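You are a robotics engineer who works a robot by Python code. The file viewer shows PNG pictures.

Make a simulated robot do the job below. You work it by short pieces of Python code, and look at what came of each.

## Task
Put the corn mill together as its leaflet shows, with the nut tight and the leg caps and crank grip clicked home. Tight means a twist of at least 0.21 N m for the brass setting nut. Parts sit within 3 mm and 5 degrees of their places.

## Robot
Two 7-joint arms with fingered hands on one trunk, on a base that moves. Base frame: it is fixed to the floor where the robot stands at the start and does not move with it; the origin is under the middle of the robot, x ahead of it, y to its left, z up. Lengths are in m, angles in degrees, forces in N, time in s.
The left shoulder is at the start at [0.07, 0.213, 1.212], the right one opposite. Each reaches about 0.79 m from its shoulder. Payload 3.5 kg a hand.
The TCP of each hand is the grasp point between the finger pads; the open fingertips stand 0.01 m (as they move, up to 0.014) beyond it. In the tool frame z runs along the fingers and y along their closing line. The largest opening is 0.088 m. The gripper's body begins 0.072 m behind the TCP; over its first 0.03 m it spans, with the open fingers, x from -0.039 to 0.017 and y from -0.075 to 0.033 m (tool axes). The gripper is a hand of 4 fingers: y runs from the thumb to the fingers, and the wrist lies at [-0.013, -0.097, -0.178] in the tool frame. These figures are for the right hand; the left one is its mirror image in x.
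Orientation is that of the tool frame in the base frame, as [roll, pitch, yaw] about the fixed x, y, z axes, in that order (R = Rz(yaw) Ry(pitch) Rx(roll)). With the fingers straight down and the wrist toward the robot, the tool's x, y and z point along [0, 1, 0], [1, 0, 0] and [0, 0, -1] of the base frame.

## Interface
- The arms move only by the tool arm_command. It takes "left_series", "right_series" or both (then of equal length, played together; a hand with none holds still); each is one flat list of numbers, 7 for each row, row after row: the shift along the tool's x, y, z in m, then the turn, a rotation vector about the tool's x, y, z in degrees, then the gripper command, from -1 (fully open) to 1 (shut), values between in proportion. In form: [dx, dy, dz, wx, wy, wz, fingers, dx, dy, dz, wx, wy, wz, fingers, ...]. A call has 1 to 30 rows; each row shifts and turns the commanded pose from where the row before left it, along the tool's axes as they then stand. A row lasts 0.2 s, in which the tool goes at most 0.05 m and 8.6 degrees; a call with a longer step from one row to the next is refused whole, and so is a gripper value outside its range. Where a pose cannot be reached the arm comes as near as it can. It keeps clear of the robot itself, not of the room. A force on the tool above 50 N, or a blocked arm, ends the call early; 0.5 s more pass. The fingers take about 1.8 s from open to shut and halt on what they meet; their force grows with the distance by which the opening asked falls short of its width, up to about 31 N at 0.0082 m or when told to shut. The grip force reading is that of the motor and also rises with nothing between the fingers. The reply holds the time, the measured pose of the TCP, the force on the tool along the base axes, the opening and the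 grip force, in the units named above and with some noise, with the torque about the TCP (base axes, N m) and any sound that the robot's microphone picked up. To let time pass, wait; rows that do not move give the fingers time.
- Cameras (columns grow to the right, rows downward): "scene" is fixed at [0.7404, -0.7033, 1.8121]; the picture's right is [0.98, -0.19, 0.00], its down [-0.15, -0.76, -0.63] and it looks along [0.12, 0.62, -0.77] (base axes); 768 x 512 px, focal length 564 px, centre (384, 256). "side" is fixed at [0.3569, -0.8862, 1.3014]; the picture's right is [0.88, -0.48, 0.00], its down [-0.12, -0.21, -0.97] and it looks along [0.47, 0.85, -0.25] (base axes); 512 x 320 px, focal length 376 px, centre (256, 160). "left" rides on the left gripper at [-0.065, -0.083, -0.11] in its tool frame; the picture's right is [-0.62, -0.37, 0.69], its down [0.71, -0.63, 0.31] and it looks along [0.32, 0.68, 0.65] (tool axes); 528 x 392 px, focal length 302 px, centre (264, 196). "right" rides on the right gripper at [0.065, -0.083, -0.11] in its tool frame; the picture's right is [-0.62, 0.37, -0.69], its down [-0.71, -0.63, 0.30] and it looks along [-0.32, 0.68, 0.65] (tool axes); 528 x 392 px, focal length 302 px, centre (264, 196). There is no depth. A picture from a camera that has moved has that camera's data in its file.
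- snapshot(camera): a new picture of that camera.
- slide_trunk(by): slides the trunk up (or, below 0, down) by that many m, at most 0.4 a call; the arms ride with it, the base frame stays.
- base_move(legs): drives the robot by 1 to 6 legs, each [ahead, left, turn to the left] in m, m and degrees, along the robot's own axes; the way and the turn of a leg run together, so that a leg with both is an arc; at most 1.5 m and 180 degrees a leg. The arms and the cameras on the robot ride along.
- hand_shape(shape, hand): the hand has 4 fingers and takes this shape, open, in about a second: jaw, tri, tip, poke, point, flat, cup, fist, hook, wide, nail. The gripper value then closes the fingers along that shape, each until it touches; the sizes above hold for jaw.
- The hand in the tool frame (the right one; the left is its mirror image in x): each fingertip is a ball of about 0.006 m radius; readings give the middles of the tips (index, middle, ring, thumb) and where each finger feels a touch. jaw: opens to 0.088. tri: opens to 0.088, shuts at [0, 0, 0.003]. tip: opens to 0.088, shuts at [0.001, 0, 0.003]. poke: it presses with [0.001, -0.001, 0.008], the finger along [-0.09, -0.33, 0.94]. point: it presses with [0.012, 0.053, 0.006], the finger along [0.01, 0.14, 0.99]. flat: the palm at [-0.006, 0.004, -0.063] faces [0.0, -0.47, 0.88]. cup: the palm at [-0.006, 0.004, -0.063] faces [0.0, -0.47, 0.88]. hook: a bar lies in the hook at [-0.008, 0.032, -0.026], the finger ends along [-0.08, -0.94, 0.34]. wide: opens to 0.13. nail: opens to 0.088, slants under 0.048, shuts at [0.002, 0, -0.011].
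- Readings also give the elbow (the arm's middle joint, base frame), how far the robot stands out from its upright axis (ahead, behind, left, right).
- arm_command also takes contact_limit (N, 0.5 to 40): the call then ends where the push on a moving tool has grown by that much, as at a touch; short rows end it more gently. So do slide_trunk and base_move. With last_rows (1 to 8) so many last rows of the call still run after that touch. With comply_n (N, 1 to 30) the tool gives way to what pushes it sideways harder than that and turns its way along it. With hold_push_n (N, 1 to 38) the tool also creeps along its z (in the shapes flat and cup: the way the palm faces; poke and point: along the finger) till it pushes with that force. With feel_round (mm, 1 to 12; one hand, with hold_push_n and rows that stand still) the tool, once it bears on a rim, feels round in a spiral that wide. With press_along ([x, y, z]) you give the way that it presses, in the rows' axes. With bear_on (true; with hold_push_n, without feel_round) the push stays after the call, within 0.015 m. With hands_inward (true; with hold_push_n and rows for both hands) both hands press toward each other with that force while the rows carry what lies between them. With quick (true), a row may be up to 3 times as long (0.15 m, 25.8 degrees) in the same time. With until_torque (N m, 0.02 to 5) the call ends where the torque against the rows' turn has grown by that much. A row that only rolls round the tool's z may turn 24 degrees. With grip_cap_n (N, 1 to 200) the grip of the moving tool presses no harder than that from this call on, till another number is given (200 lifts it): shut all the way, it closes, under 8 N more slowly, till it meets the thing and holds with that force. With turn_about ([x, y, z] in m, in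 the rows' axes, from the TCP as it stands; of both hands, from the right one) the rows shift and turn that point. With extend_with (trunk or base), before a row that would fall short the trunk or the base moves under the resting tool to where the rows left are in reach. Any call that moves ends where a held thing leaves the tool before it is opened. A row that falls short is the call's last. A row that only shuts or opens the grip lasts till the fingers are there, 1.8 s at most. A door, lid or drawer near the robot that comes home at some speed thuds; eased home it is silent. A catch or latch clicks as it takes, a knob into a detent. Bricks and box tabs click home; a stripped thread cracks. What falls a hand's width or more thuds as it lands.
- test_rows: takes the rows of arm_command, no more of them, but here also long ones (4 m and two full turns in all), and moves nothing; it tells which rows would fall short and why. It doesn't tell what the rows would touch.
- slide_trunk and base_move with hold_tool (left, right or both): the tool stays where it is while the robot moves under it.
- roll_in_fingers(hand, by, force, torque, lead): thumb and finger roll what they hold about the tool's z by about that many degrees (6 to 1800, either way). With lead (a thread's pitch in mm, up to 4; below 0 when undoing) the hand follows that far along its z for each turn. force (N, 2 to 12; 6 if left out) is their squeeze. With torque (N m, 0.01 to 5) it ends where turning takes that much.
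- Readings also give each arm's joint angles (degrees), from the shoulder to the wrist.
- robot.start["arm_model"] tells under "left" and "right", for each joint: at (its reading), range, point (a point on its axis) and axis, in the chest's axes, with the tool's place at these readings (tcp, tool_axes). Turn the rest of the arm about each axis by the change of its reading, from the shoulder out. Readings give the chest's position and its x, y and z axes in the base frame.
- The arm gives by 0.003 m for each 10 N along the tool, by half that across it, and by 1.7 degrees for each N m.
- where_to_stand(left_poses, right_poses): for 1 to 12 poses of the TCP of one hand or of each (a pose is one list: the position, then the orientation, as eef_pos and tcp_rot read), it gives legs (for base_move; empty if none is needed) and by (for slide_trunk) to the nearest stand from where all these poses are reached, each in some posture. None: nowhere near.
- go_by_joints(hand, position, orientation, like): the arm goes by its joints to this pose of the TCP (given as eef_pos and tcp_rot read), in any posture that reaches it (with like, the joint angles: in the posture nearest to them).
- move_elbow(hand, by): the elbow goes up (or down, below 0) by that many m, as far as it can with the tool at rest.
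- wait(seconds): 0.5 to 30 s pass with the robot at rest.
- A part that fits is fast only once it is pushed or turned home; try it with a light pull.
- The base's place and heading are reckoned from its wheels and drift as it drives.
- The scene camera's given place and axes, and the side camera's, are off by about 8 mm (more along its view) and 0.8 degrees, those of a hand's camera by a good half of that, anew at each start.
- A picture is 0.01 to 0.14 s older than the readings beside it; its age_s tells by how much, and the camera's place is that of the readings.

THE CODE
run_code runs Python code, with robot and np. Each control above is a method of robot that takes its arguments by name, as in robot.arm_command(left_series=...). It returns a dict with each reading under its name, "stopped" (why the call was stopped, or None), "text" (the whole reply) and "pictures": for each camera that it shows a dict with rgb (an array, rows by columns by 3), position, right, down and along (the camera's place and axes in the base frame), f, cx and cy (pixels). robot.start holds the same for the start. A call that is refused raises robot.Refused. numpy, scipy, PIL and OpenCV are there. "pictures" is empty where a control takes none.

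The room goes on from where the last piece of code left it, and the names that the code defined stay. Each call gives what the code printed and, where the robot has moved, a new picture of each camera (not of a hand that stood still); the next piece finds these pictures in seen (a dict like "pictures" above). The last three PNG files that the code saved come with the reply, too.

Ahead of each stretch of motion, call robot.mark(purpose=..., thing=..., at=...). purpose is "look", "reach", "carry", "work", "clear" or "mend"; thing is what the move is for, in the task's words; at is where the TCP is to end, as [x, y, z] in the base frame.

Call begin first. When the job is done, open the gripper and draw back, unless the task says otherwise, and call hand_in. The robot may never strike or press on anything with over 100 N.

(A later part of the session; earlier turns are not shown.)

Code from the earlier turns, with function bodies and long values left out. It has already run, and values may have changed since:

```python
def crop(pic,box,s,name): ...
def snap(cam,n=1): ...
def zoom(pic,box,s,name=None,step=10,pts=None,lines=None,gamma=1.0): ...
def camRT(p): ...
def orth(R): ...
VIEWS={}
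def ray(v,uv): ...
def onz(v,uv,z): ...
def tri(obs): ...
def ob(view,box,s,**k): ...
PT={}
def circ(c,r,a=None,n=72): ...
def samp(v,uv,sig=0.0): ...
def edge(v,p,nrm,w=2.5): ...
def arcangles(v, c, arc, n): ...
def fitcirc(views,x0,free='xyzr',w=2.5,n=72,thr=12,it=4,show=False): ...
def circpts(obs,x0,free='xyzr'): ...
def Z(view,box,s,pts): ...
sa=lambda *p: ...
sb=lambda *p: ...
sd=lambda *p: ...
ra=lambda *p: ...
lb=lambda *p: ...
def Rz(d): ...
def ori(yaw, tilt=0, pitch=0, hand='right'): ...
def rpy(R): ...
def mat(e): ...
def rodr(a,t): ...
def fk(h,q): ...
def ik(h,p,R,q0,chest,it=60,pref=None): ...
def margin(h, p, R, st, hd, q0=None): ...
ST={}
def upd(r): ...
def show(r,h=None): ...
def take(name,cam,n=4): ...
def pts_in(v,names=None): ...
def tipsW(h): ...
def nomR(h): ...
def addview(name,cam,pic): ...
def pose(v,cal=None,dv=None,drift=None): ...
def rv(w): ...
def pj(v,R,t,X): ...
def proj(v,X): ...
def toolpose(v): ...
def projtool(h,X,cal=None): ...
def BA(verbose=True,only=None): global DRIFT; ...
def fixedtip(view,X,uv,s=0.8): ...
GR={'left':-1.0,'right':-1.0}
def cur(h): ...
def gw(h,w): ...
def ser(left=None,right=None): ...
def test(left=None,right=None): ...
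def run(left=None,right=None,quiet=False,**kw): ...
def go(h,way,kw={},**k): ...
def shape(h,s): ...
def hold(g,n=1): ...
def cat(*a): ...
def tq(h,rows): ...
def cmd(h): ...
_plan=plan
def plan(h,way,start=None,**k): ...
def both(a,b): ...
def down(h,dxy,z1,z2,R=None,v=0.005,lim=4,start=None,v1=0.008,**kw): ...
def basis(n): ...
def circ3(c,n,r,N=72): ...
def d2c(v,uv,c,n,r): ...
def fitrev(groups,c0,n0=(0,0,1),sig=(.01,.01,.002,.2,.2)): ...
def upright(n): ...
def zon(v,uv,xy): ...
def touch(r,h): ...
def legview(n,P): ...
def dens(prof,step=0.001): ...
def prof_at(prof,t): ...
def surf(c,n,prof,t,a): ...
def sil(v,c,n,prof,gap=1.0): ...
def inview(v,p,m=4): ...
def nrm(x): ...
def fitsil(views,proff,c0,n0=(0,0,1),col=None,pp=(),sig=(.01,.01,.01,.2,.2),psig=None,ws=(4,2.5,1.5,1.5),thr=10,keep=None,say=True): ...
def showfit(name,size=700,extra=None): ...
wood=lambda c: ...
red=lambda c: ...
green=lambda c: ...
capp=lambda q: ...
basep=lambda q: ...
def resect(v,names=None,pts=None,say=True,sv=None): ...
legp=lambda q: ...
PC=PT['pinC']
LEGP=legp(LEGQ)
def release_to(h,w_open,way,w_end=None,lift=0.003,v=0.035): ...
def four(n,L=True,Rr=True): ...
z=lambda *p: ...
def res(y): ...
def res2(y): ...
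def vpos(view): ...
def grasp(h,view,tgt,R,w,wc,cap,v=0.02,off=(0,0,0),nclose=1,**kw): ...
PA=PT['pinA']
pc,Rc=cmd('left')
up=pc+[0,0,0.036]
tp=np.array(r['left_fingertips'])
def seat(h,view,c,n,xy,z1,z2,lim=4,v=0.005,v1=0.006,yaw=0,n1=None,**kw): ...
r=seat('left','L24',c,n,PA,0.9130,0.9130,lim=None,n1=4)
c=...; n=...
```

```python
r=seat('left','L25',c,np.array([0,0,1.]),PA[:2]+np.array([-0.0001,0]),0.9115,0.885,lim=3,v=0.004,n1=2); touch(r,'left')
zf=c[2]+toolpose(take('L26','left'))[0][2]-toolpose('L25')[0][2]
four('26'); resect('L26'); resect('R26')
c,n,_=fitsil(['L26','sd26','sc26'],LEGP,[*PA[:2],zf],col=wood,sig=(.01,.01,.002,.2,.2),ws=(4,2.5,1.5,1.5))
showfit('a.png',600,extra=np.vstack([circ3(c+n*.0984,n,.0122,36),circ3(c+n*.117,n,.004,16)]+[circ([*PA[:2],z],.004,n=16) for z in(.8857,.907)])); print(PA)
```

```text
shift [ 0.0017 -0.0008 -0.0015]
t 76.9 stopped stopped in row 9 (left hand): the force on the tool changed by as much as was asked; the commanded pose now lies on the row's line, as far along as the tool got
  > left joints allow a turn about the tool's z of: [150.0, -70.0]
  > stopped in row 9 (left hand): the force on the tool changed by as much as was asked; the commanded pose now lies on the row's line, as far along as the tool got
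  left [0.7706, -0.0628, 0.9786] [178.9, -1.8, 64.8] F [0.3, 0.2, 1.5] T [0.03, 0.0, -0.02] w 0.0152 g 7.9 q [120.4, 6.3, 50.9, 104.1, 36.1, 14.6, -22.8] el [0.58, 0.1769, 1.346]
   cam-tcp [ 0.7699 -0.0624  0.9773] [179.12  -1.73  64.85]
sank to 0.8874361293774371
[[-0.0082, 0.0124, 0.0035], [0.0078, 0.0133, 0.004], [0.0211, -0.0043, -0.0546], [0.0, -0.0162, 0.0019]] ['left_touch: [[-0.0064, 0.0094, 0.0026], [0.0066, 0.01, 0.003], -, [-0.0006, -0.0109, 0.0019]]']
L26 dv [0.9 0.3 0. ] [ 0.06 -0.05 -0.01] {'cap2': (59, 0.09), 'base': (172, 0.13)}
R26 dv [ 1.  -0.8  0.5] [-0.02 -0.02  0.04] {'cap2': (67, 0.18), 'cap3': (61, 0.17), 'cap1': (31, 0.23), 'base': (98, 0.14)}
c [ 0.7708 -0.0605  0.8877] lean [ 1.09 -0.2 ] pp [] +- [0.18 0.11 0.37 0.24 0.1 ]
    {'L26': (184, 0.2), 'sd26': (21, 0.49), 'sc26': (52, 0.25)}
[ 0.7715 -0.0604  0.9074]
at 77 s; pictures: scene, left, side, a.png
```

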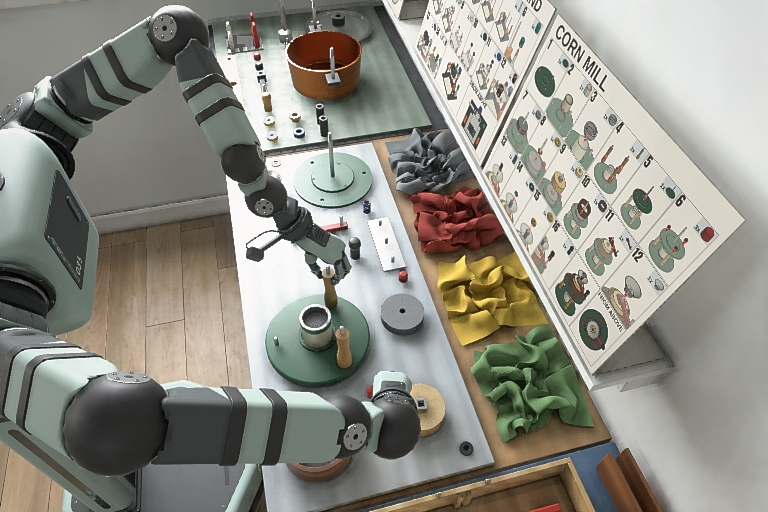

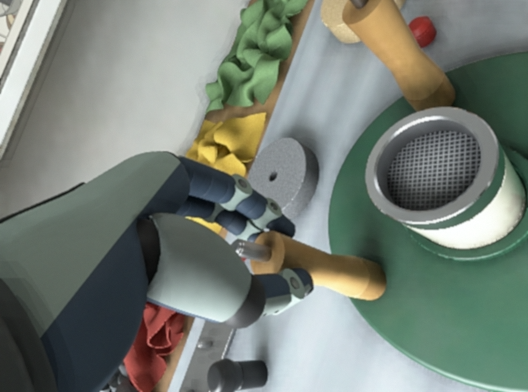

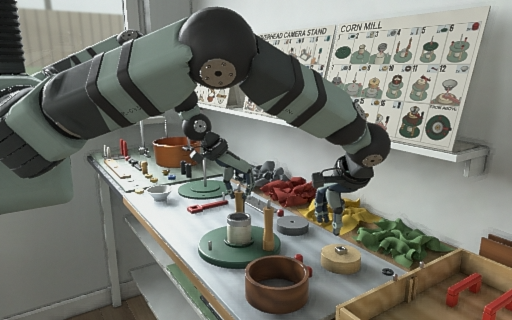

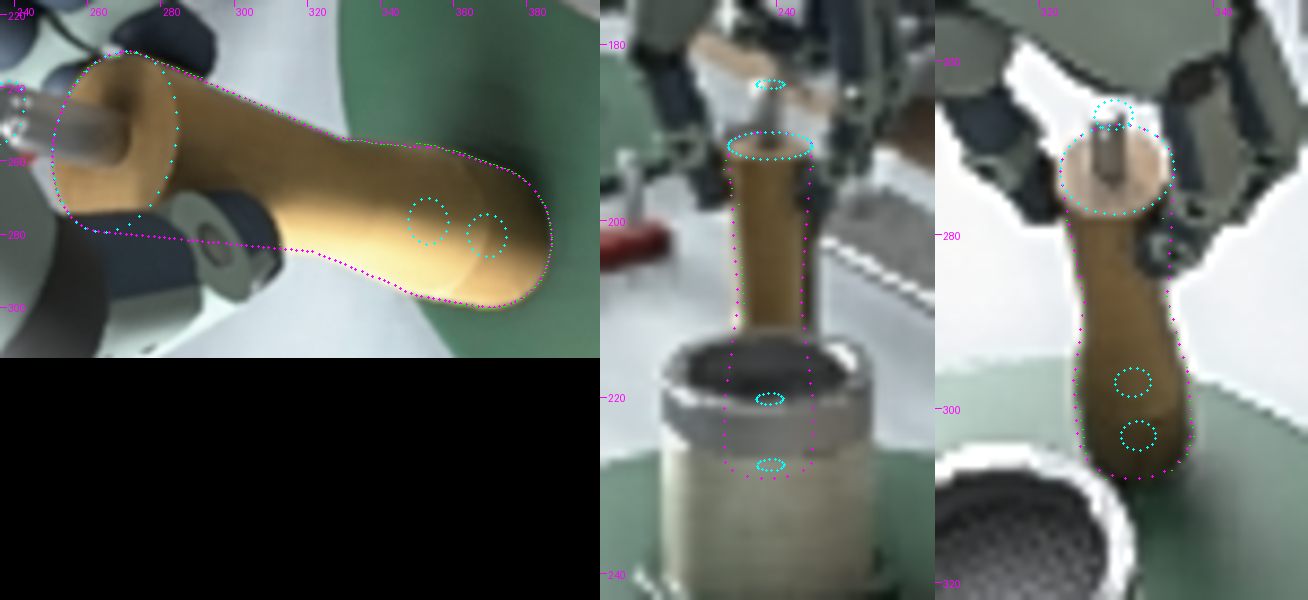

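```python
robot.mark(purpose='clear',thing='leg',at=[0.76,0.0,1.08])
rows=release_to('left',0.046,[('d',np.array([0,0.002,0.055])),([0.76,0.02,1.085],ori(-30))],lift=0.001)
r=run(left=rows)
four('27'); resect('L27'); resect('R27')
for k,P in(('legA',PA),('legC',PC)):
    c,n,_=fitsil(['L27','R27','sd27','sc27'],LEGP,[*P[:2],.8885],col=wood,ws=(3,2.5,1.5,1.5))
robot.mark(purpose='mend',thing='leg',at=[0.42,-0.375,1.0])
r=upd(robot.base_move(legs=[[-0.40,0,0]])); show(r); print(r['robot x, y, heading'])
four('28')
zoom(VIEWS['R28'],(0,0,528,392),3,'a.png',step=20)
zoom(VIEWS['L28'],(0,0,528,392),3,'b.png',step=20)
zoom(VIEWS['sc28'],(0,200,330,512),4,'c.png',step=20)
```

```text
t 80.4 stopped None
  > left joints allow a turn about the tool's z of: [190.0, -90.0]
  left [0.7603, 0.0212, 1.0853] [-180.0, 0.0, 59.8] F [0.3, 0.4, 0.4] T [-0.03, 0.0, 0.0] w 0.045 g 0.1 q [135.8, 26.3, 51.4, 112.2, 36.4, -2.3, -35.4] el [0.5177, 0.2764, 1.3969]
   cam-tcp [0.7603 0.0208 1.0815] [-179.88    0.12   59.88]
L27 dv [0.3 0.7 1.5] [-0.06 -0.06 -0.06] {'cap3': (19, 0.21), 'cap1': (45, 0.19), 'base': (127, 0.09)}
R27 dv [ 1.  -0.7  0.6] [-0.   -0.01  0.05] {'cap2': (66, 0.17), 'cap3': (62, 0.21), 'cap1': (30, 0.22), 'base': (95, 0.14)}
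c [ 0.7713 -0.061   0.8874] lean [ 0.31 -0.3 ] pp [] +- [0.16 0.2  0.36 0.19 0.17]
    {'L27': (107, 0.22), 'R27': (45, 0.13), 'sd27': (29, 0.63), 'sc27': (56, 0.12)}
c [ 0.7783 -0.1958  0.8876] lean [-0.15 -0.08] pp [] +- [0.12 0.25 0.27 0.12 0.23]
    {'L27': (123, 0.23), 'R27': (154, 0.29), 'sd27': (93, 0.21), 'sc27': (81, 0.33)}
t 83.5 stopped None
  left [0.3556, -0.0022, 1.0855] [-179.9, 0.1, 59.6] F [-0.1, -0.4, 0.9] T [0.0, 0.01, -0.01] w 0.045 g 0.1 q [135.8, 26.3, 51.4, 112.2, 36.5, -2.3, -35.3] el [0.1131, 0.2538, 1.3989]
  right [0.4159, -0.3777, 0.9993] [179.8, 0.1, 164.6] F [-0.1, 0.6, 0.3] T [0.02, -0.01, 0.01] w 0.0447 g 0.0 q [126.2, 42.9, 17.4, 76.5, 2.8, -52.0, -98.9] el [0.1366, -0.4783, 1.3244]
[-0.1454, -0.086, 2.8]
at 84 s; pictures: scene, right, left, side, a.png, b.png, c.png
```

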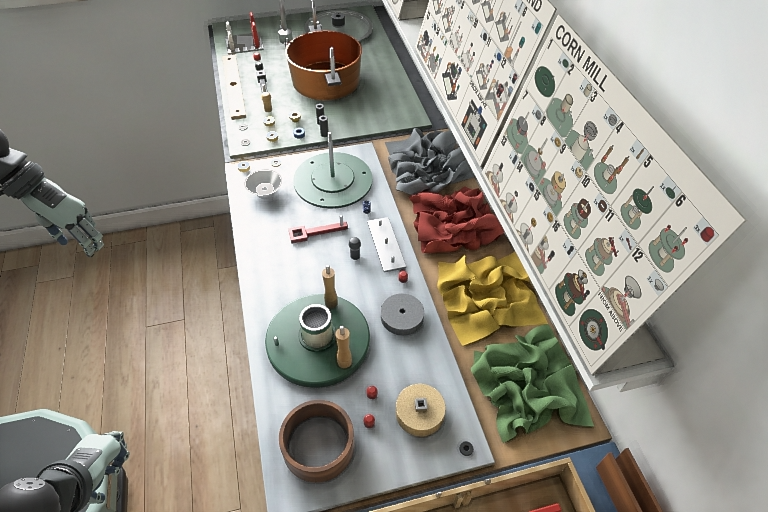

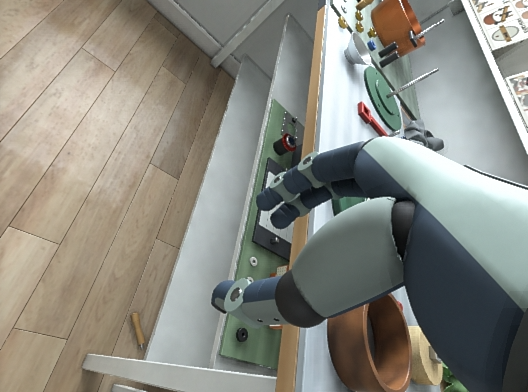

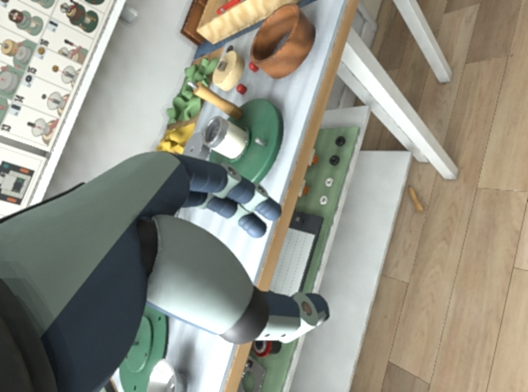

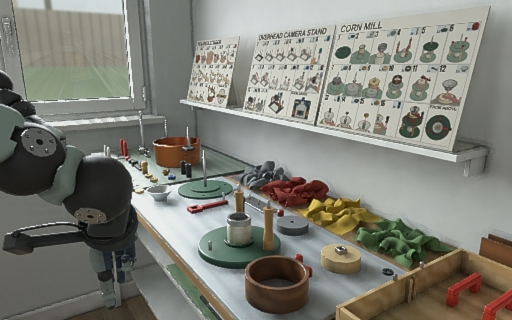

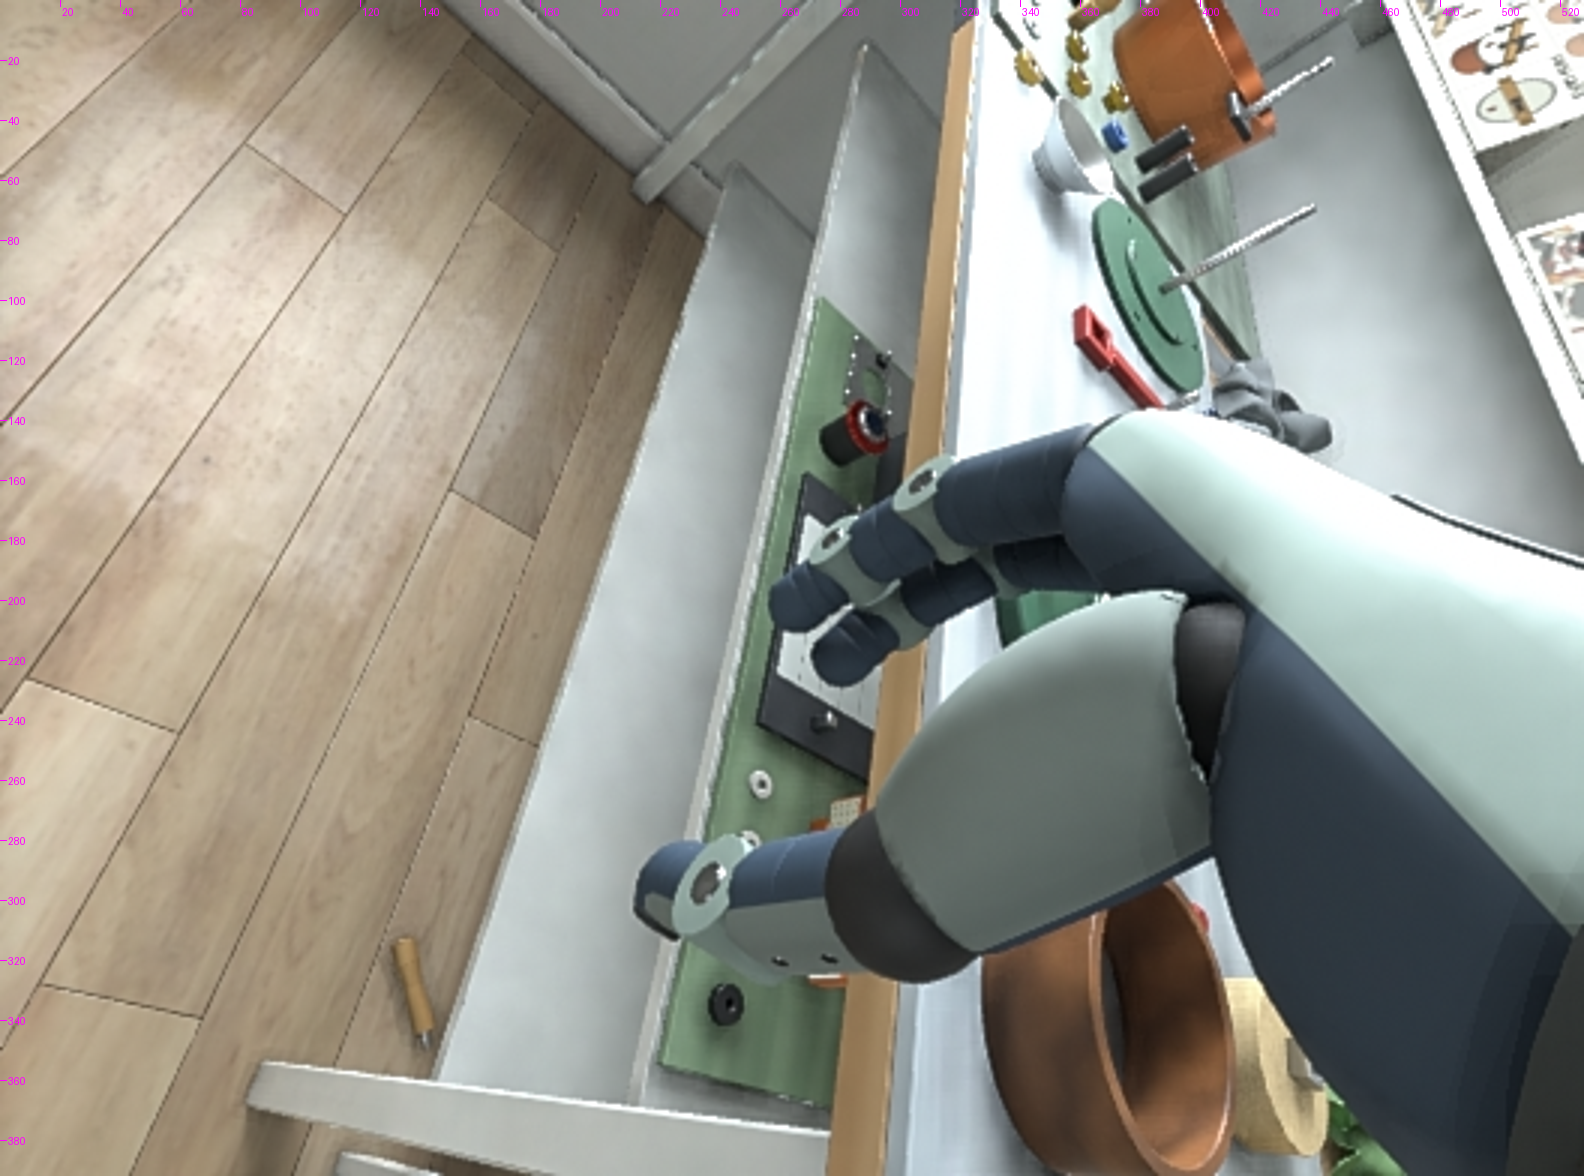

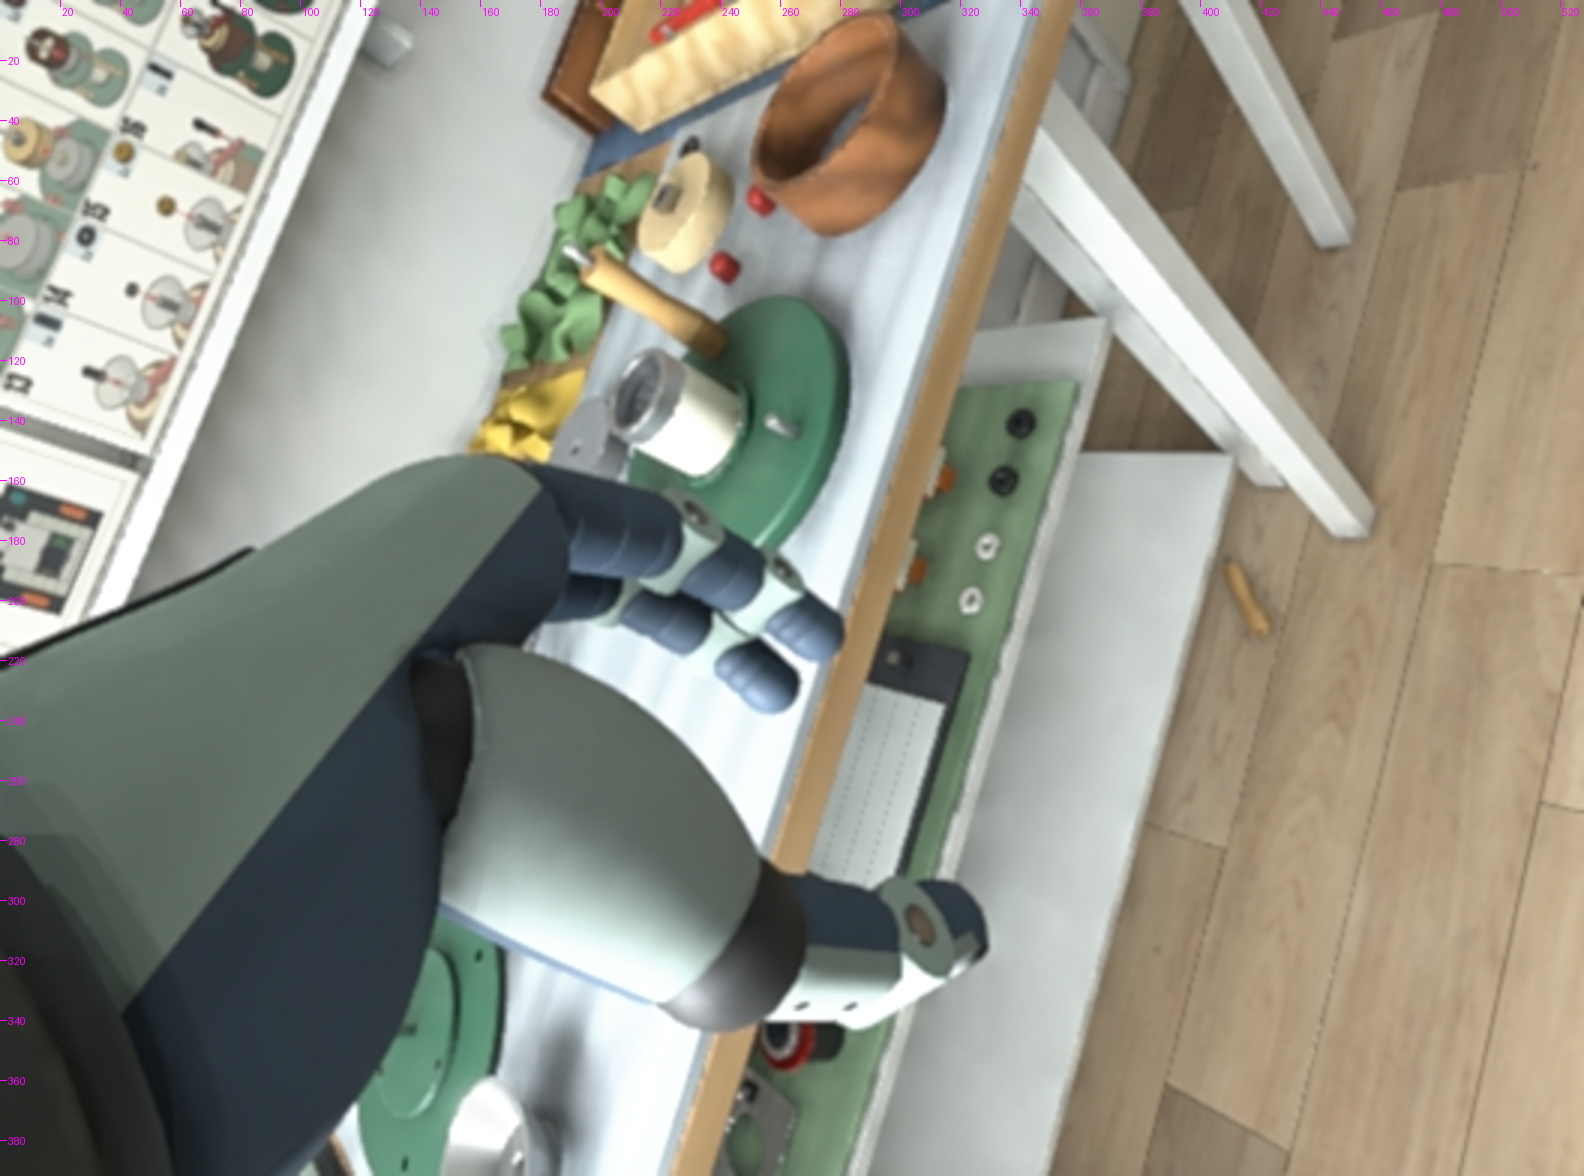

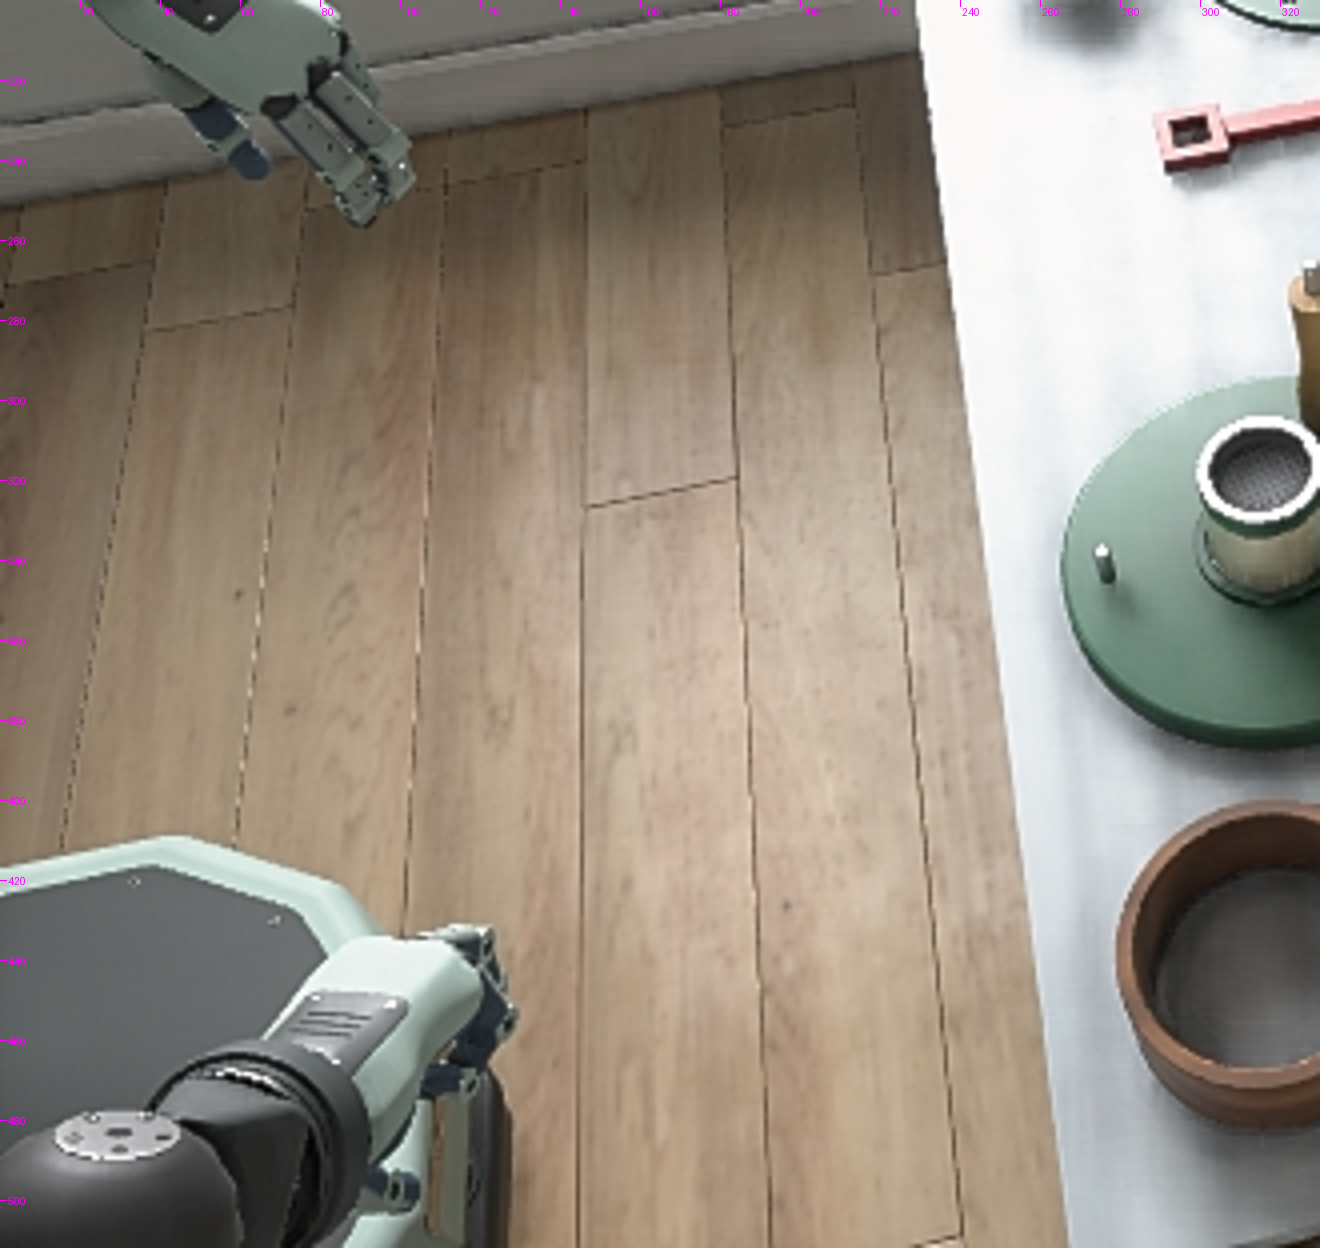

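```python
T2=lambda a,b:tri([('R28',np.array(a)/3),('L28',np.array(b)/3)])
print('foot',T2((404,940),(1262,632)),onz('R28',(404/3,940/3),.013),onz('L28',(1262/3,632/3),.013))
print('tip',T2((426,1050),(1228,558)),onz('R28',(426/3,1050/3),.012),onz('L28',(1228/3,558/3),.012))
print('table leg foot corners',[onz('R28',np.array(p)/3,0) for p in((258,1064),(248,1104))],[onz('L28',np.array(p)/3,0) for p in((1335,537),(1370,535),(1375,510))])
print('2nd leg',[onz('L28',np.array(p)/3,0) for p in((1255,487),(1285,487))],[onz('R28',np.array(p)/3,0) for p in((342,1153),(335,1170))])
print('green mat corner',T2((659,1063),(1078,380)))
def line2(a1,a2,b1,b2):
    # a horizontal edge seen in both views
    pl=[]
    for v,p,q in(('R28',a1,a2),('L28',b1,b2)):
        t,d1=ray(v,np.array(p)/3); _,d2=ray(v,np.array(q)/3); nn=np.cross(d1,d2); pl.append((nn,nn@t))
    return [np.linalg.solve([pl[0][0],pl[1][0],[0,1,0]],[pl[0][1],pl[1][1],y]) for y in(-.4,0)]
print('low shelf edge',line2((438,1078),(722,170),(1231,455),(1052,1176)))
print('upper shelf edge',line2((633,1098),(862,48),(1106,320),(865,1176)))
print('table edge',line2((828,1176),(952,40),(1075,0),(712,1176)))
print('low shelf corner by z',[onz('L28',(1231/3,455/3),z) for z in(.15,.2,.25,.3)])
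zoom(VIEWS['R28'],(70,290,190,392),10,'a.png'); zoom(VIEWS['L28'],(380,130,480,230),10,'b.png')
```

```text
foot [ 0.7372 -0.2601  0.0039] [ 0.7354 -0.2614  0.013 ] [ 0.7319 -0.2583  0.013 ]
tip [ 0.8184 -0.3556 -0.014 ] [ 0.8092 -0.3574  0.012 ] [ 0.8041 -0.3482  0.012 ]
table leg foot corners [array([ 0.6517, -0.4096,  0.    ]), array([ 0.66  , -0.4435,  0.    ])] [array([ 0.6893, -0.3996,  0.    ]), array([ 0.6518, -0.4077,  0.    ]), array([ 0.6552, -0.4405,  0.    ])]
2nd leg [array([ 0.8056, -0.4561,  0.    ]), array([ 0.7676, -0.4599,  0.    ])] [array([ 0.7692, -0.4651,  0.    ]), array([ 0.7692, -0.4801,  0.    ])]
green mat corner [ 0.7665 -0.3621  0.505 ]
low shelf edge [array([ 0.4658, -0.4   ,  0.8079]), array([ 1.1072,  0.    , -0.6331])]
upper shelf edge [array([ 0.93  , -0.4   ,  0.2539]), array([0.6503, 0.    , 0.6167])]
table edge [array([ 0.6199, -0.4   ,  0.8281]), array([0.5724, 0.    , 0.8501])]
low shelf corner by z [array([ 0.777 , -0.4395,  0.15  ]), array([ 0.7519, -0.4193,  0.2   ]), array([ 0.7268, -0.3992,  0.25  ]), array([ 0.7018, -0.379 ,  0.3   ])]
at 84 s; pictures: a.png, b.png
```

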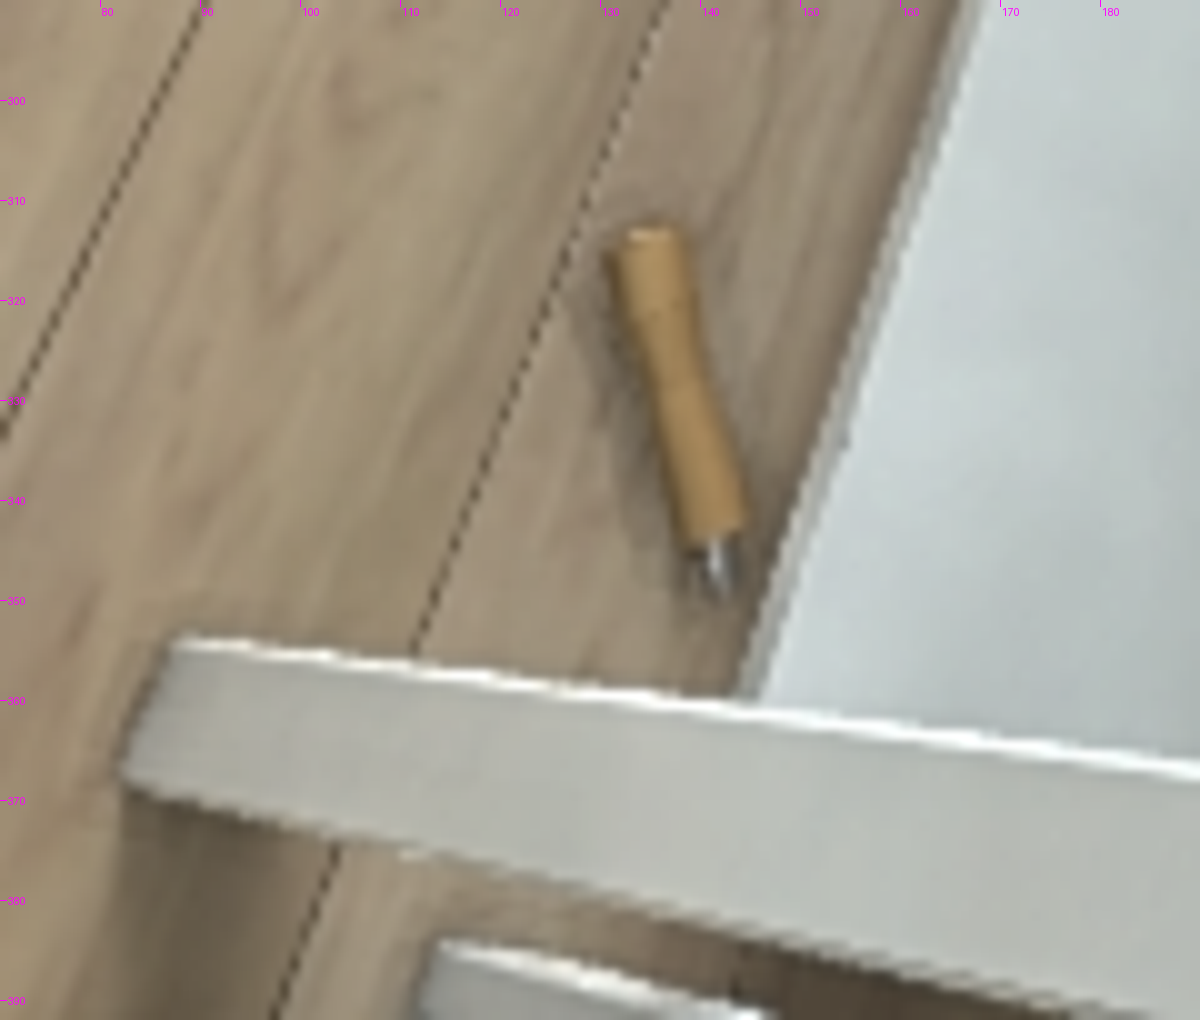

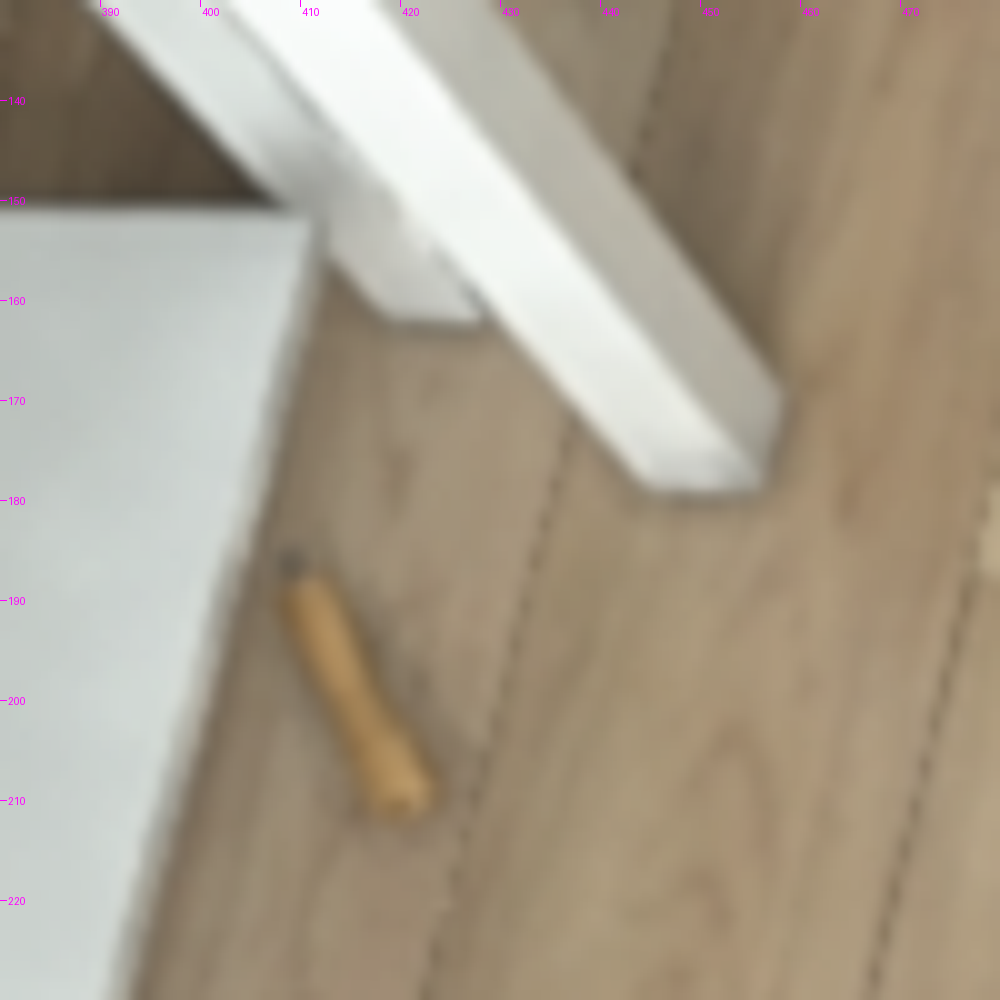

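```python
cs=tri([('right0',(428/3,150+447/3)),('L28',(1231/3,455/3))]); print('low shelf corner',cs,proj('right0',cs),proj('L28',cs)*3)
print('edge pts',[onz('L28',(1052/3,1176/3),cs[2]),onz('R28',(438/3,1078/3),cs[2]),onz('R28',(722/3,170/3),cs[2])])
print('upper shelf',[onz('L28',np.array(p)/3,.5) for p in((1106,320),(865,1176))])
print('neighbour leg',[onz('L28',np.array(p)/3,0) for p in((1318,248),(1350,245),(1357,215))])
LF=np.array([.7337,-.26]); LT=np.array([.807,-.353]); u=(LT-LF)/np.linalg.norm(LT-LF); G=LF+0.06*u; print(G,np.degrees(np.arctan2(u[1],u[0])))
for st,hd in [((.12,-.30,.46),-30),((.15,-.30,.46),-30),((.18,-.35,.46),-25),((.2,-.4,.46),-20),((.15,-.25,.46),-35),((.2,-.35,.5),-30)]:
    out=[]
    for p,y in (([*G,.013],15),([*G,.013],0),([G[0]-.15,G[1]+.03,.10],10)):
        m,q=margin('left',p,ori(y),st,hd); pts=fk('left',q)[2]@Rz(hd).T+np.array(st); out.append((int(m),np.round(pts[3],2).tolist(),np.round(pts[4],2).tolist()))
    print(st,hd,out)
print(robot.where_to_stand(left_poses=[[*G,.013,*rpy(ori(12))],[G[0]-.15,G[1]+.03,.1,*rpy(ori(10))]])['text'])
```

```text
low shelf corner [ 0.7628 -0.4251  0.1801] [142.9564 299.615 ] [1229.6666  456.6538]
edge pts [array([0.6933, 0.403 , 0.1801]), array([ 0.7571, -0.3895,  0.1801]), array([0.6517, 1.0639, 0.1801])]
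upper shelf [array([ 0.7628, -0.4278,  0.5   ]), array([0.7025, 0.372 , 0.5   ])]
neighbour leg [array([ 0.8289, -0.8184,  0.    ]), array([ 0.7877, -0.8181,  0.    ]), array([ 0.7917, -0.8644,  0.    ])]
[ 0.7708 -0.3071] -51.755809340322756
(0.12, -0.3, 0.46) -30 [(41, [0.57, -0.22, 0.43], [0.65, -0.33, 0.26]), (51, [0.58, -0.16, 0.42], [0.66, -0.29, 0.26]), (22, [0.57, -0.2, 0.53], [0.52, -0.31, 0.34])]
(0.15, -0.3, 0.46) -30 [(41, [0.6, -0.22, 0.44], [0.66, -0.34, 0.26]), (51, [0.61, -0.17, 0.44], [0.67, -0.29, 0.26]), (17, [0.59, -0.23, 0.52], [0.52, -0.32, 0.34])]
(0.18, -0.35, 0.46) -25 [(42, [0.62, -0.23, 0.45], [0.67, -0.34, 0.26]), (53, [0.63, -0.17, 0.45], [0.67, -0.29, 0.26]), (11, [0.62, -0.23, 0.51], [0.52, -0.33, 0.33])]
(0.2, -0.4, 0.46) -20 [(44, [0.63, -0.23, 0.46], [0.67, -0.33, 0.26]), (50, [0.58, -0.09, 0.36], [0.67, -0.26, 0.25]), (7, [0.63, -0.2, 0.49], [0.53, -0.33, 0.33])]
(0.15, -0.25, 0.46) -35 [(38, [0.6, -0.22, 0.44], [0.65, -0.34, 0.26]), (47, [0.62, -0.17, 0.44], [0.66, -0.3, 0.26]), (19, [0.58, -0.25, 0.54], [0.51, -0.32, 0.34])]
(0.2, -0.35, 0.5) -30 [(44, [0.65, -0.24, 0.46], [0.67, -0.34, 0.26]), (52, [0.63, -0.11, 0.41], [0.68, -0.26, 0.26]), (12, [0.64, -0.3, 0.5], [0.52, -0.34, 0.32])]
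legs: [[0.375, -0.3, 0.0], [0.0, 0.0, -15.0]]
by: -0.7
at 84 s; pictures: scene, side
```

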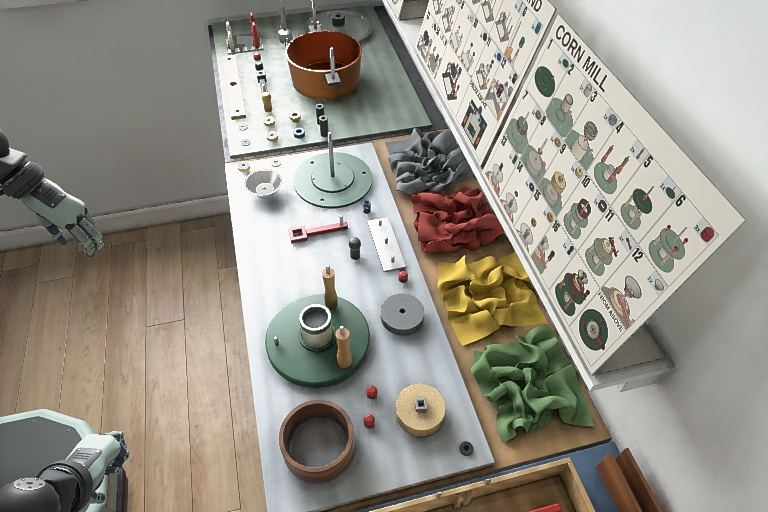

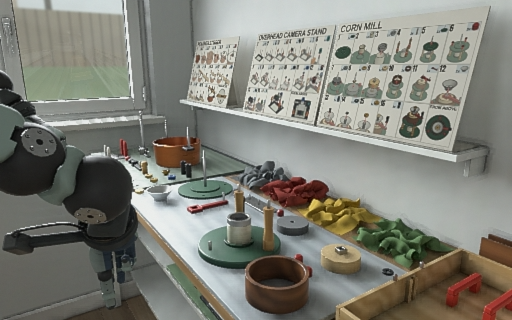

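```python
robot.mark(purpose='mend',thing='leg',at=[0.356,0.0,0.34])
for by in(-0.375,-0.375):
    r=upd(robot.slide_trunk(by=by)); print(r['stopped'],r['chest position'],r['left_eef_pos'],r['right_eef_pos'])
def base_T(s): return Rz(s[2]),np.array([s[0],s[1],0])
def leg_to(tg):
    s=ST['robot x, y, heading']; th=tg[2]-s[2]; d=Rz(-(s[2]+th/2))@np.array([tg[0]-s[0],tg[1]-s[1],0]); k=np.sinc(np.radians(th)/2/np.pi)
    return [float(d[0]/k),float(d[1]/k),float(th)]
STAND2=(0.13,-0.25,-20.)
R1g=ori(30,30,hand='left'); P0=np.array([0.62,-0.22,0.085])
Ra,ta=base_T(ST['robot x, y, heading']); Rb,tb=base_T(STAND2)
Pn=Ra@Rb.T@(P0-tb)+ta; Rn=Ra@Rb.T@R1g; print(Pn,rpy(Rn),leg_to(STAND2))
rows=plan('left',[(Pn,Rn)],g=gw('left',0.05)); test(left=rows); print(len(rows))
four('29')
```

```text
None [-0.1446, -0.0848, 0.8384] [0.3552, -0.0029, 0.7115] [0.414, -0.3769, 0.6261]
None [-0.1455, -0.0852, 0.4626] [0.3546, -0.0031, 0.3375] [0.4142, -0.3763, 0.2525]
[0.2947 0.1314 0.085 ] [-180.    30.   142.8] [0.2987798048323227, -0.12167637197866675, -22.8]
TEST every row is in reach
left fingertips at the last pose, as now bent (base frame): [[0.319, 0.15, 0.086], [0.309, 0.158, 0.077], [0.258, 0.152, 0.115], [0.278, 0.107, 0.082]]
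15
at 94 s; pictures: scene, right, left, side
```

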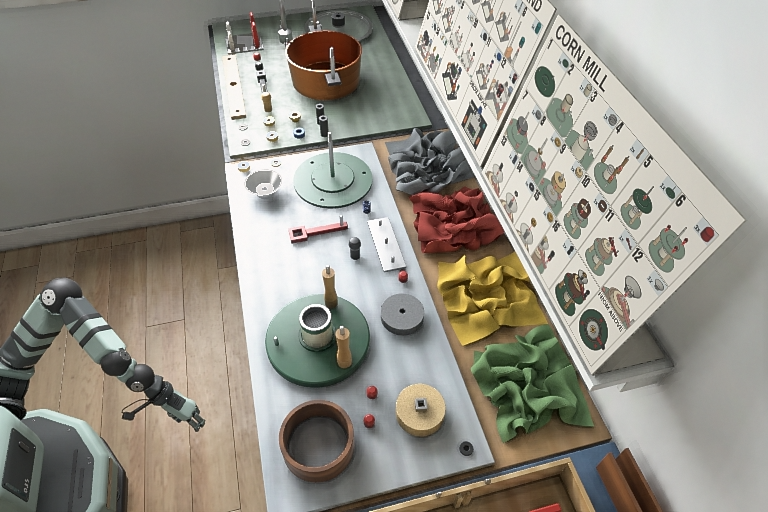

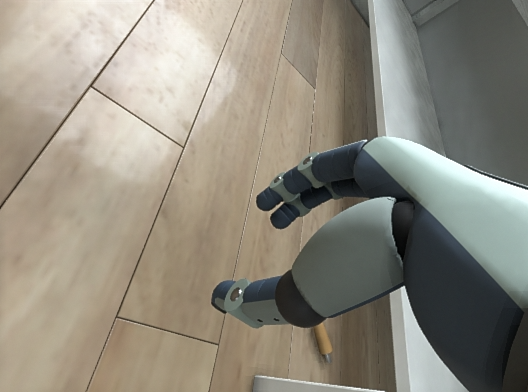

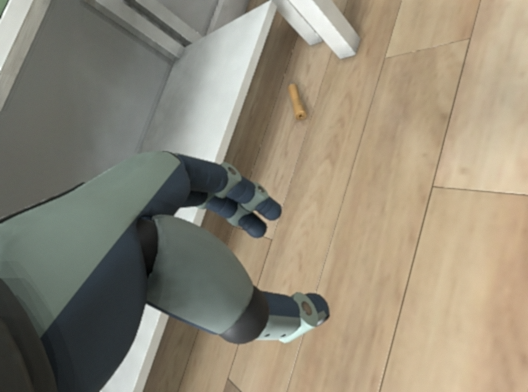

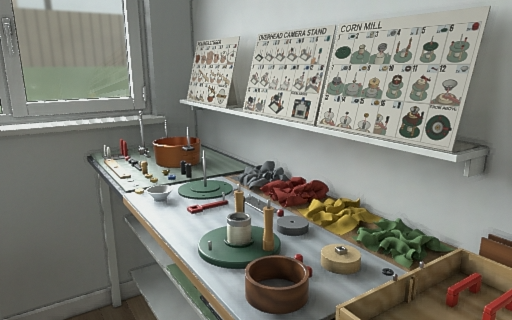

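```python
zoom(VIEWS['L29'],(240,0,380,140),7,'a.png'); zoom(VIEWS['R29'],(240,280,430,392),6,'b.png')
print('foot',onz('L29',(302.5,116),.013),'shoulder',onz('L29',(292,85.5),.012),onz('R29',(326.5,352),.012))
print('shelf corner',onz('L29',(271,1),.18),'edge',onz('L29',(220,160),.18),onz('R29',(403,300),.18))
print('table leg',onz('L29',(341,58),0),onz('L29',(356,54),0),onz('R29',(254,376),0))
```

```text
foot [ 0.7292 -0.2596  0.013 ] shoulder [ 0.8035 -0.3427  0.012 ] [ 0.7996 -0.3392  0.012 ]
shelf corner [ 0.7441 -0.4137  0.18  ] edge [ 0.7075 -0.0869  0.18  ] [ 0.7332 -0.2854  0.18  ]
table leg [ 0.6917 -0.4035  0.    ] [ 0.6547 -0.4058  0.    ] [ 0.6549 -0.4055  0.    ]
at 94 s; pictures: a.png, b.png
```

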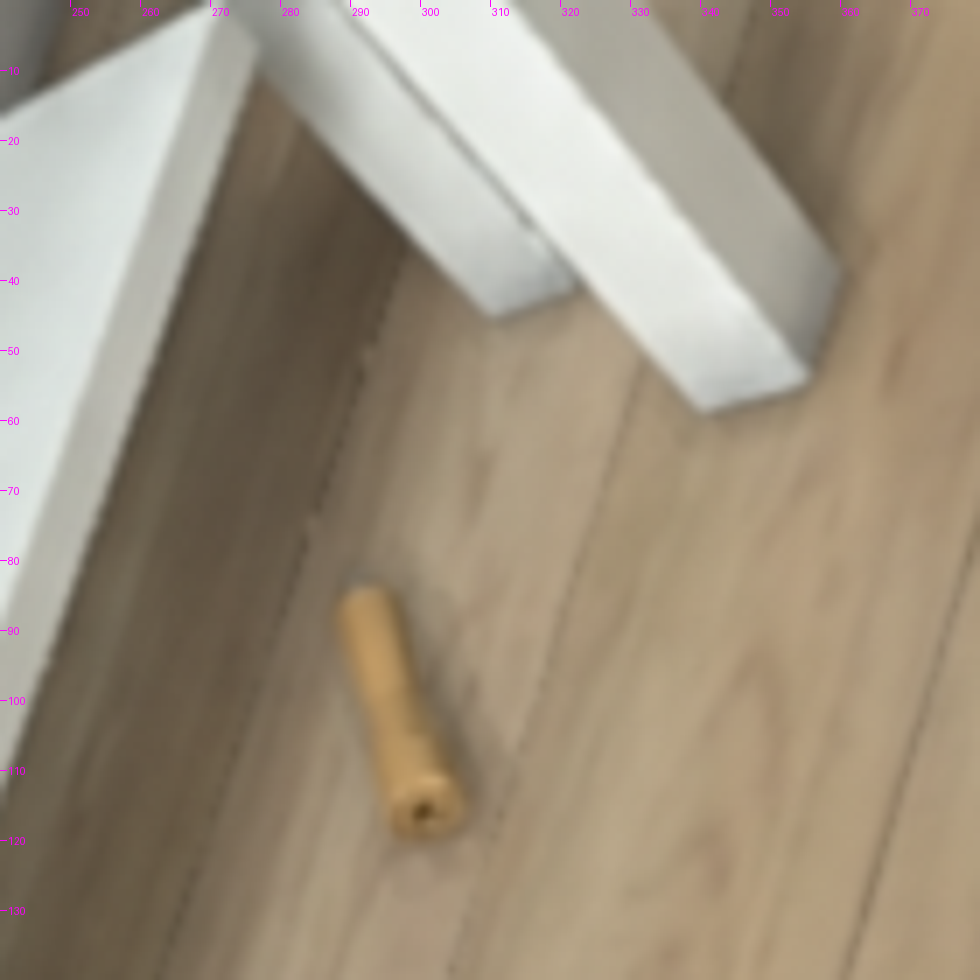

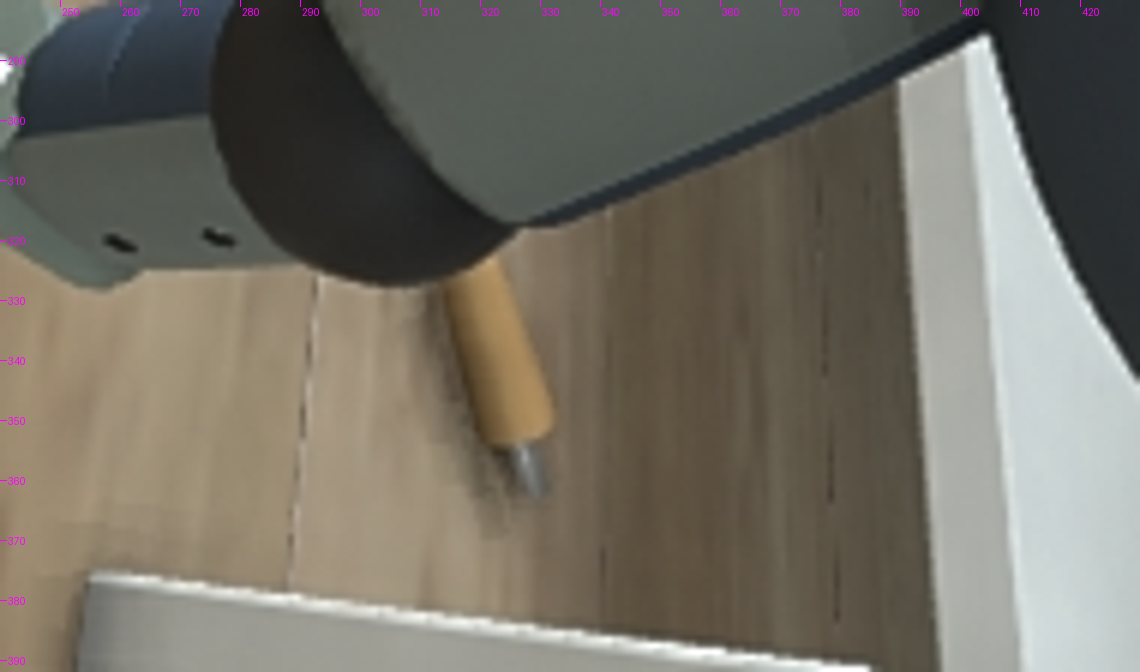

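```python
robot.mark(purpose='mend',thing='leg',at=P0.tolist())
r=run(left=rows)
r=upd(robot.base_move(legs=[leg_to(STAND2)])); show(r); print(r['robot x, y, heading'])
take('L30','left'); take('R30','right')
zoom(VIEWS['L30'],(0,0,528,392),3,'a.png',step=20,pts=proj('L30',[[.7337,-.26,.013],[.807,-.353,.012]]))
```

```text
t 97.7 stopped None
  > left joints allow a turn about the tool's z of: [10.0, -200.0]
  left [0.2952, 0.1305, 0.0846] [179.8, 29.9, 142.5] F [-0.7, -0.7, -1.3] T [-0.02, 0.0, -0.01] w 0.0489 g 0.1 q [91.8, 26.8, 43.2, 119.5, 65.8, 64.2, 67.9] el [0.1801, 0.2592, 0.45]
   cam-tcp [0.2959 0.1308 0.0844] [179.72  29.91 142.3 ]
t 100.1 stopped None
  left [0.6182, -0.2236, 0.0844] [179.7, 29.9, 119.6] F [-0.3, 0.5, 0.5] T [-0.01, -0.04, -0.02] w 0.0489 g 0.0 q [91.8, 26.8, 43.2, 119.6, 65.8, 64.1, 67.9] el [0.5628, -0.0614, 0.4493]
  right [0.5301, -0.7376, 0.2511] [179.8, 0.2, 141.7] F [0.3, 0.6, 0.6] T [-0.04, 0.01, 0.04] w 0.0447 g 0.0 q [126.2, 42.6, 17.4, 76.0, 2.5, -52.3, -98.6] el [0.2382, -0.7244, 0.571]
[0.1282, -0.2481, -20.2]
at 100 s; pictures: scene, right, left, side, a.png
```

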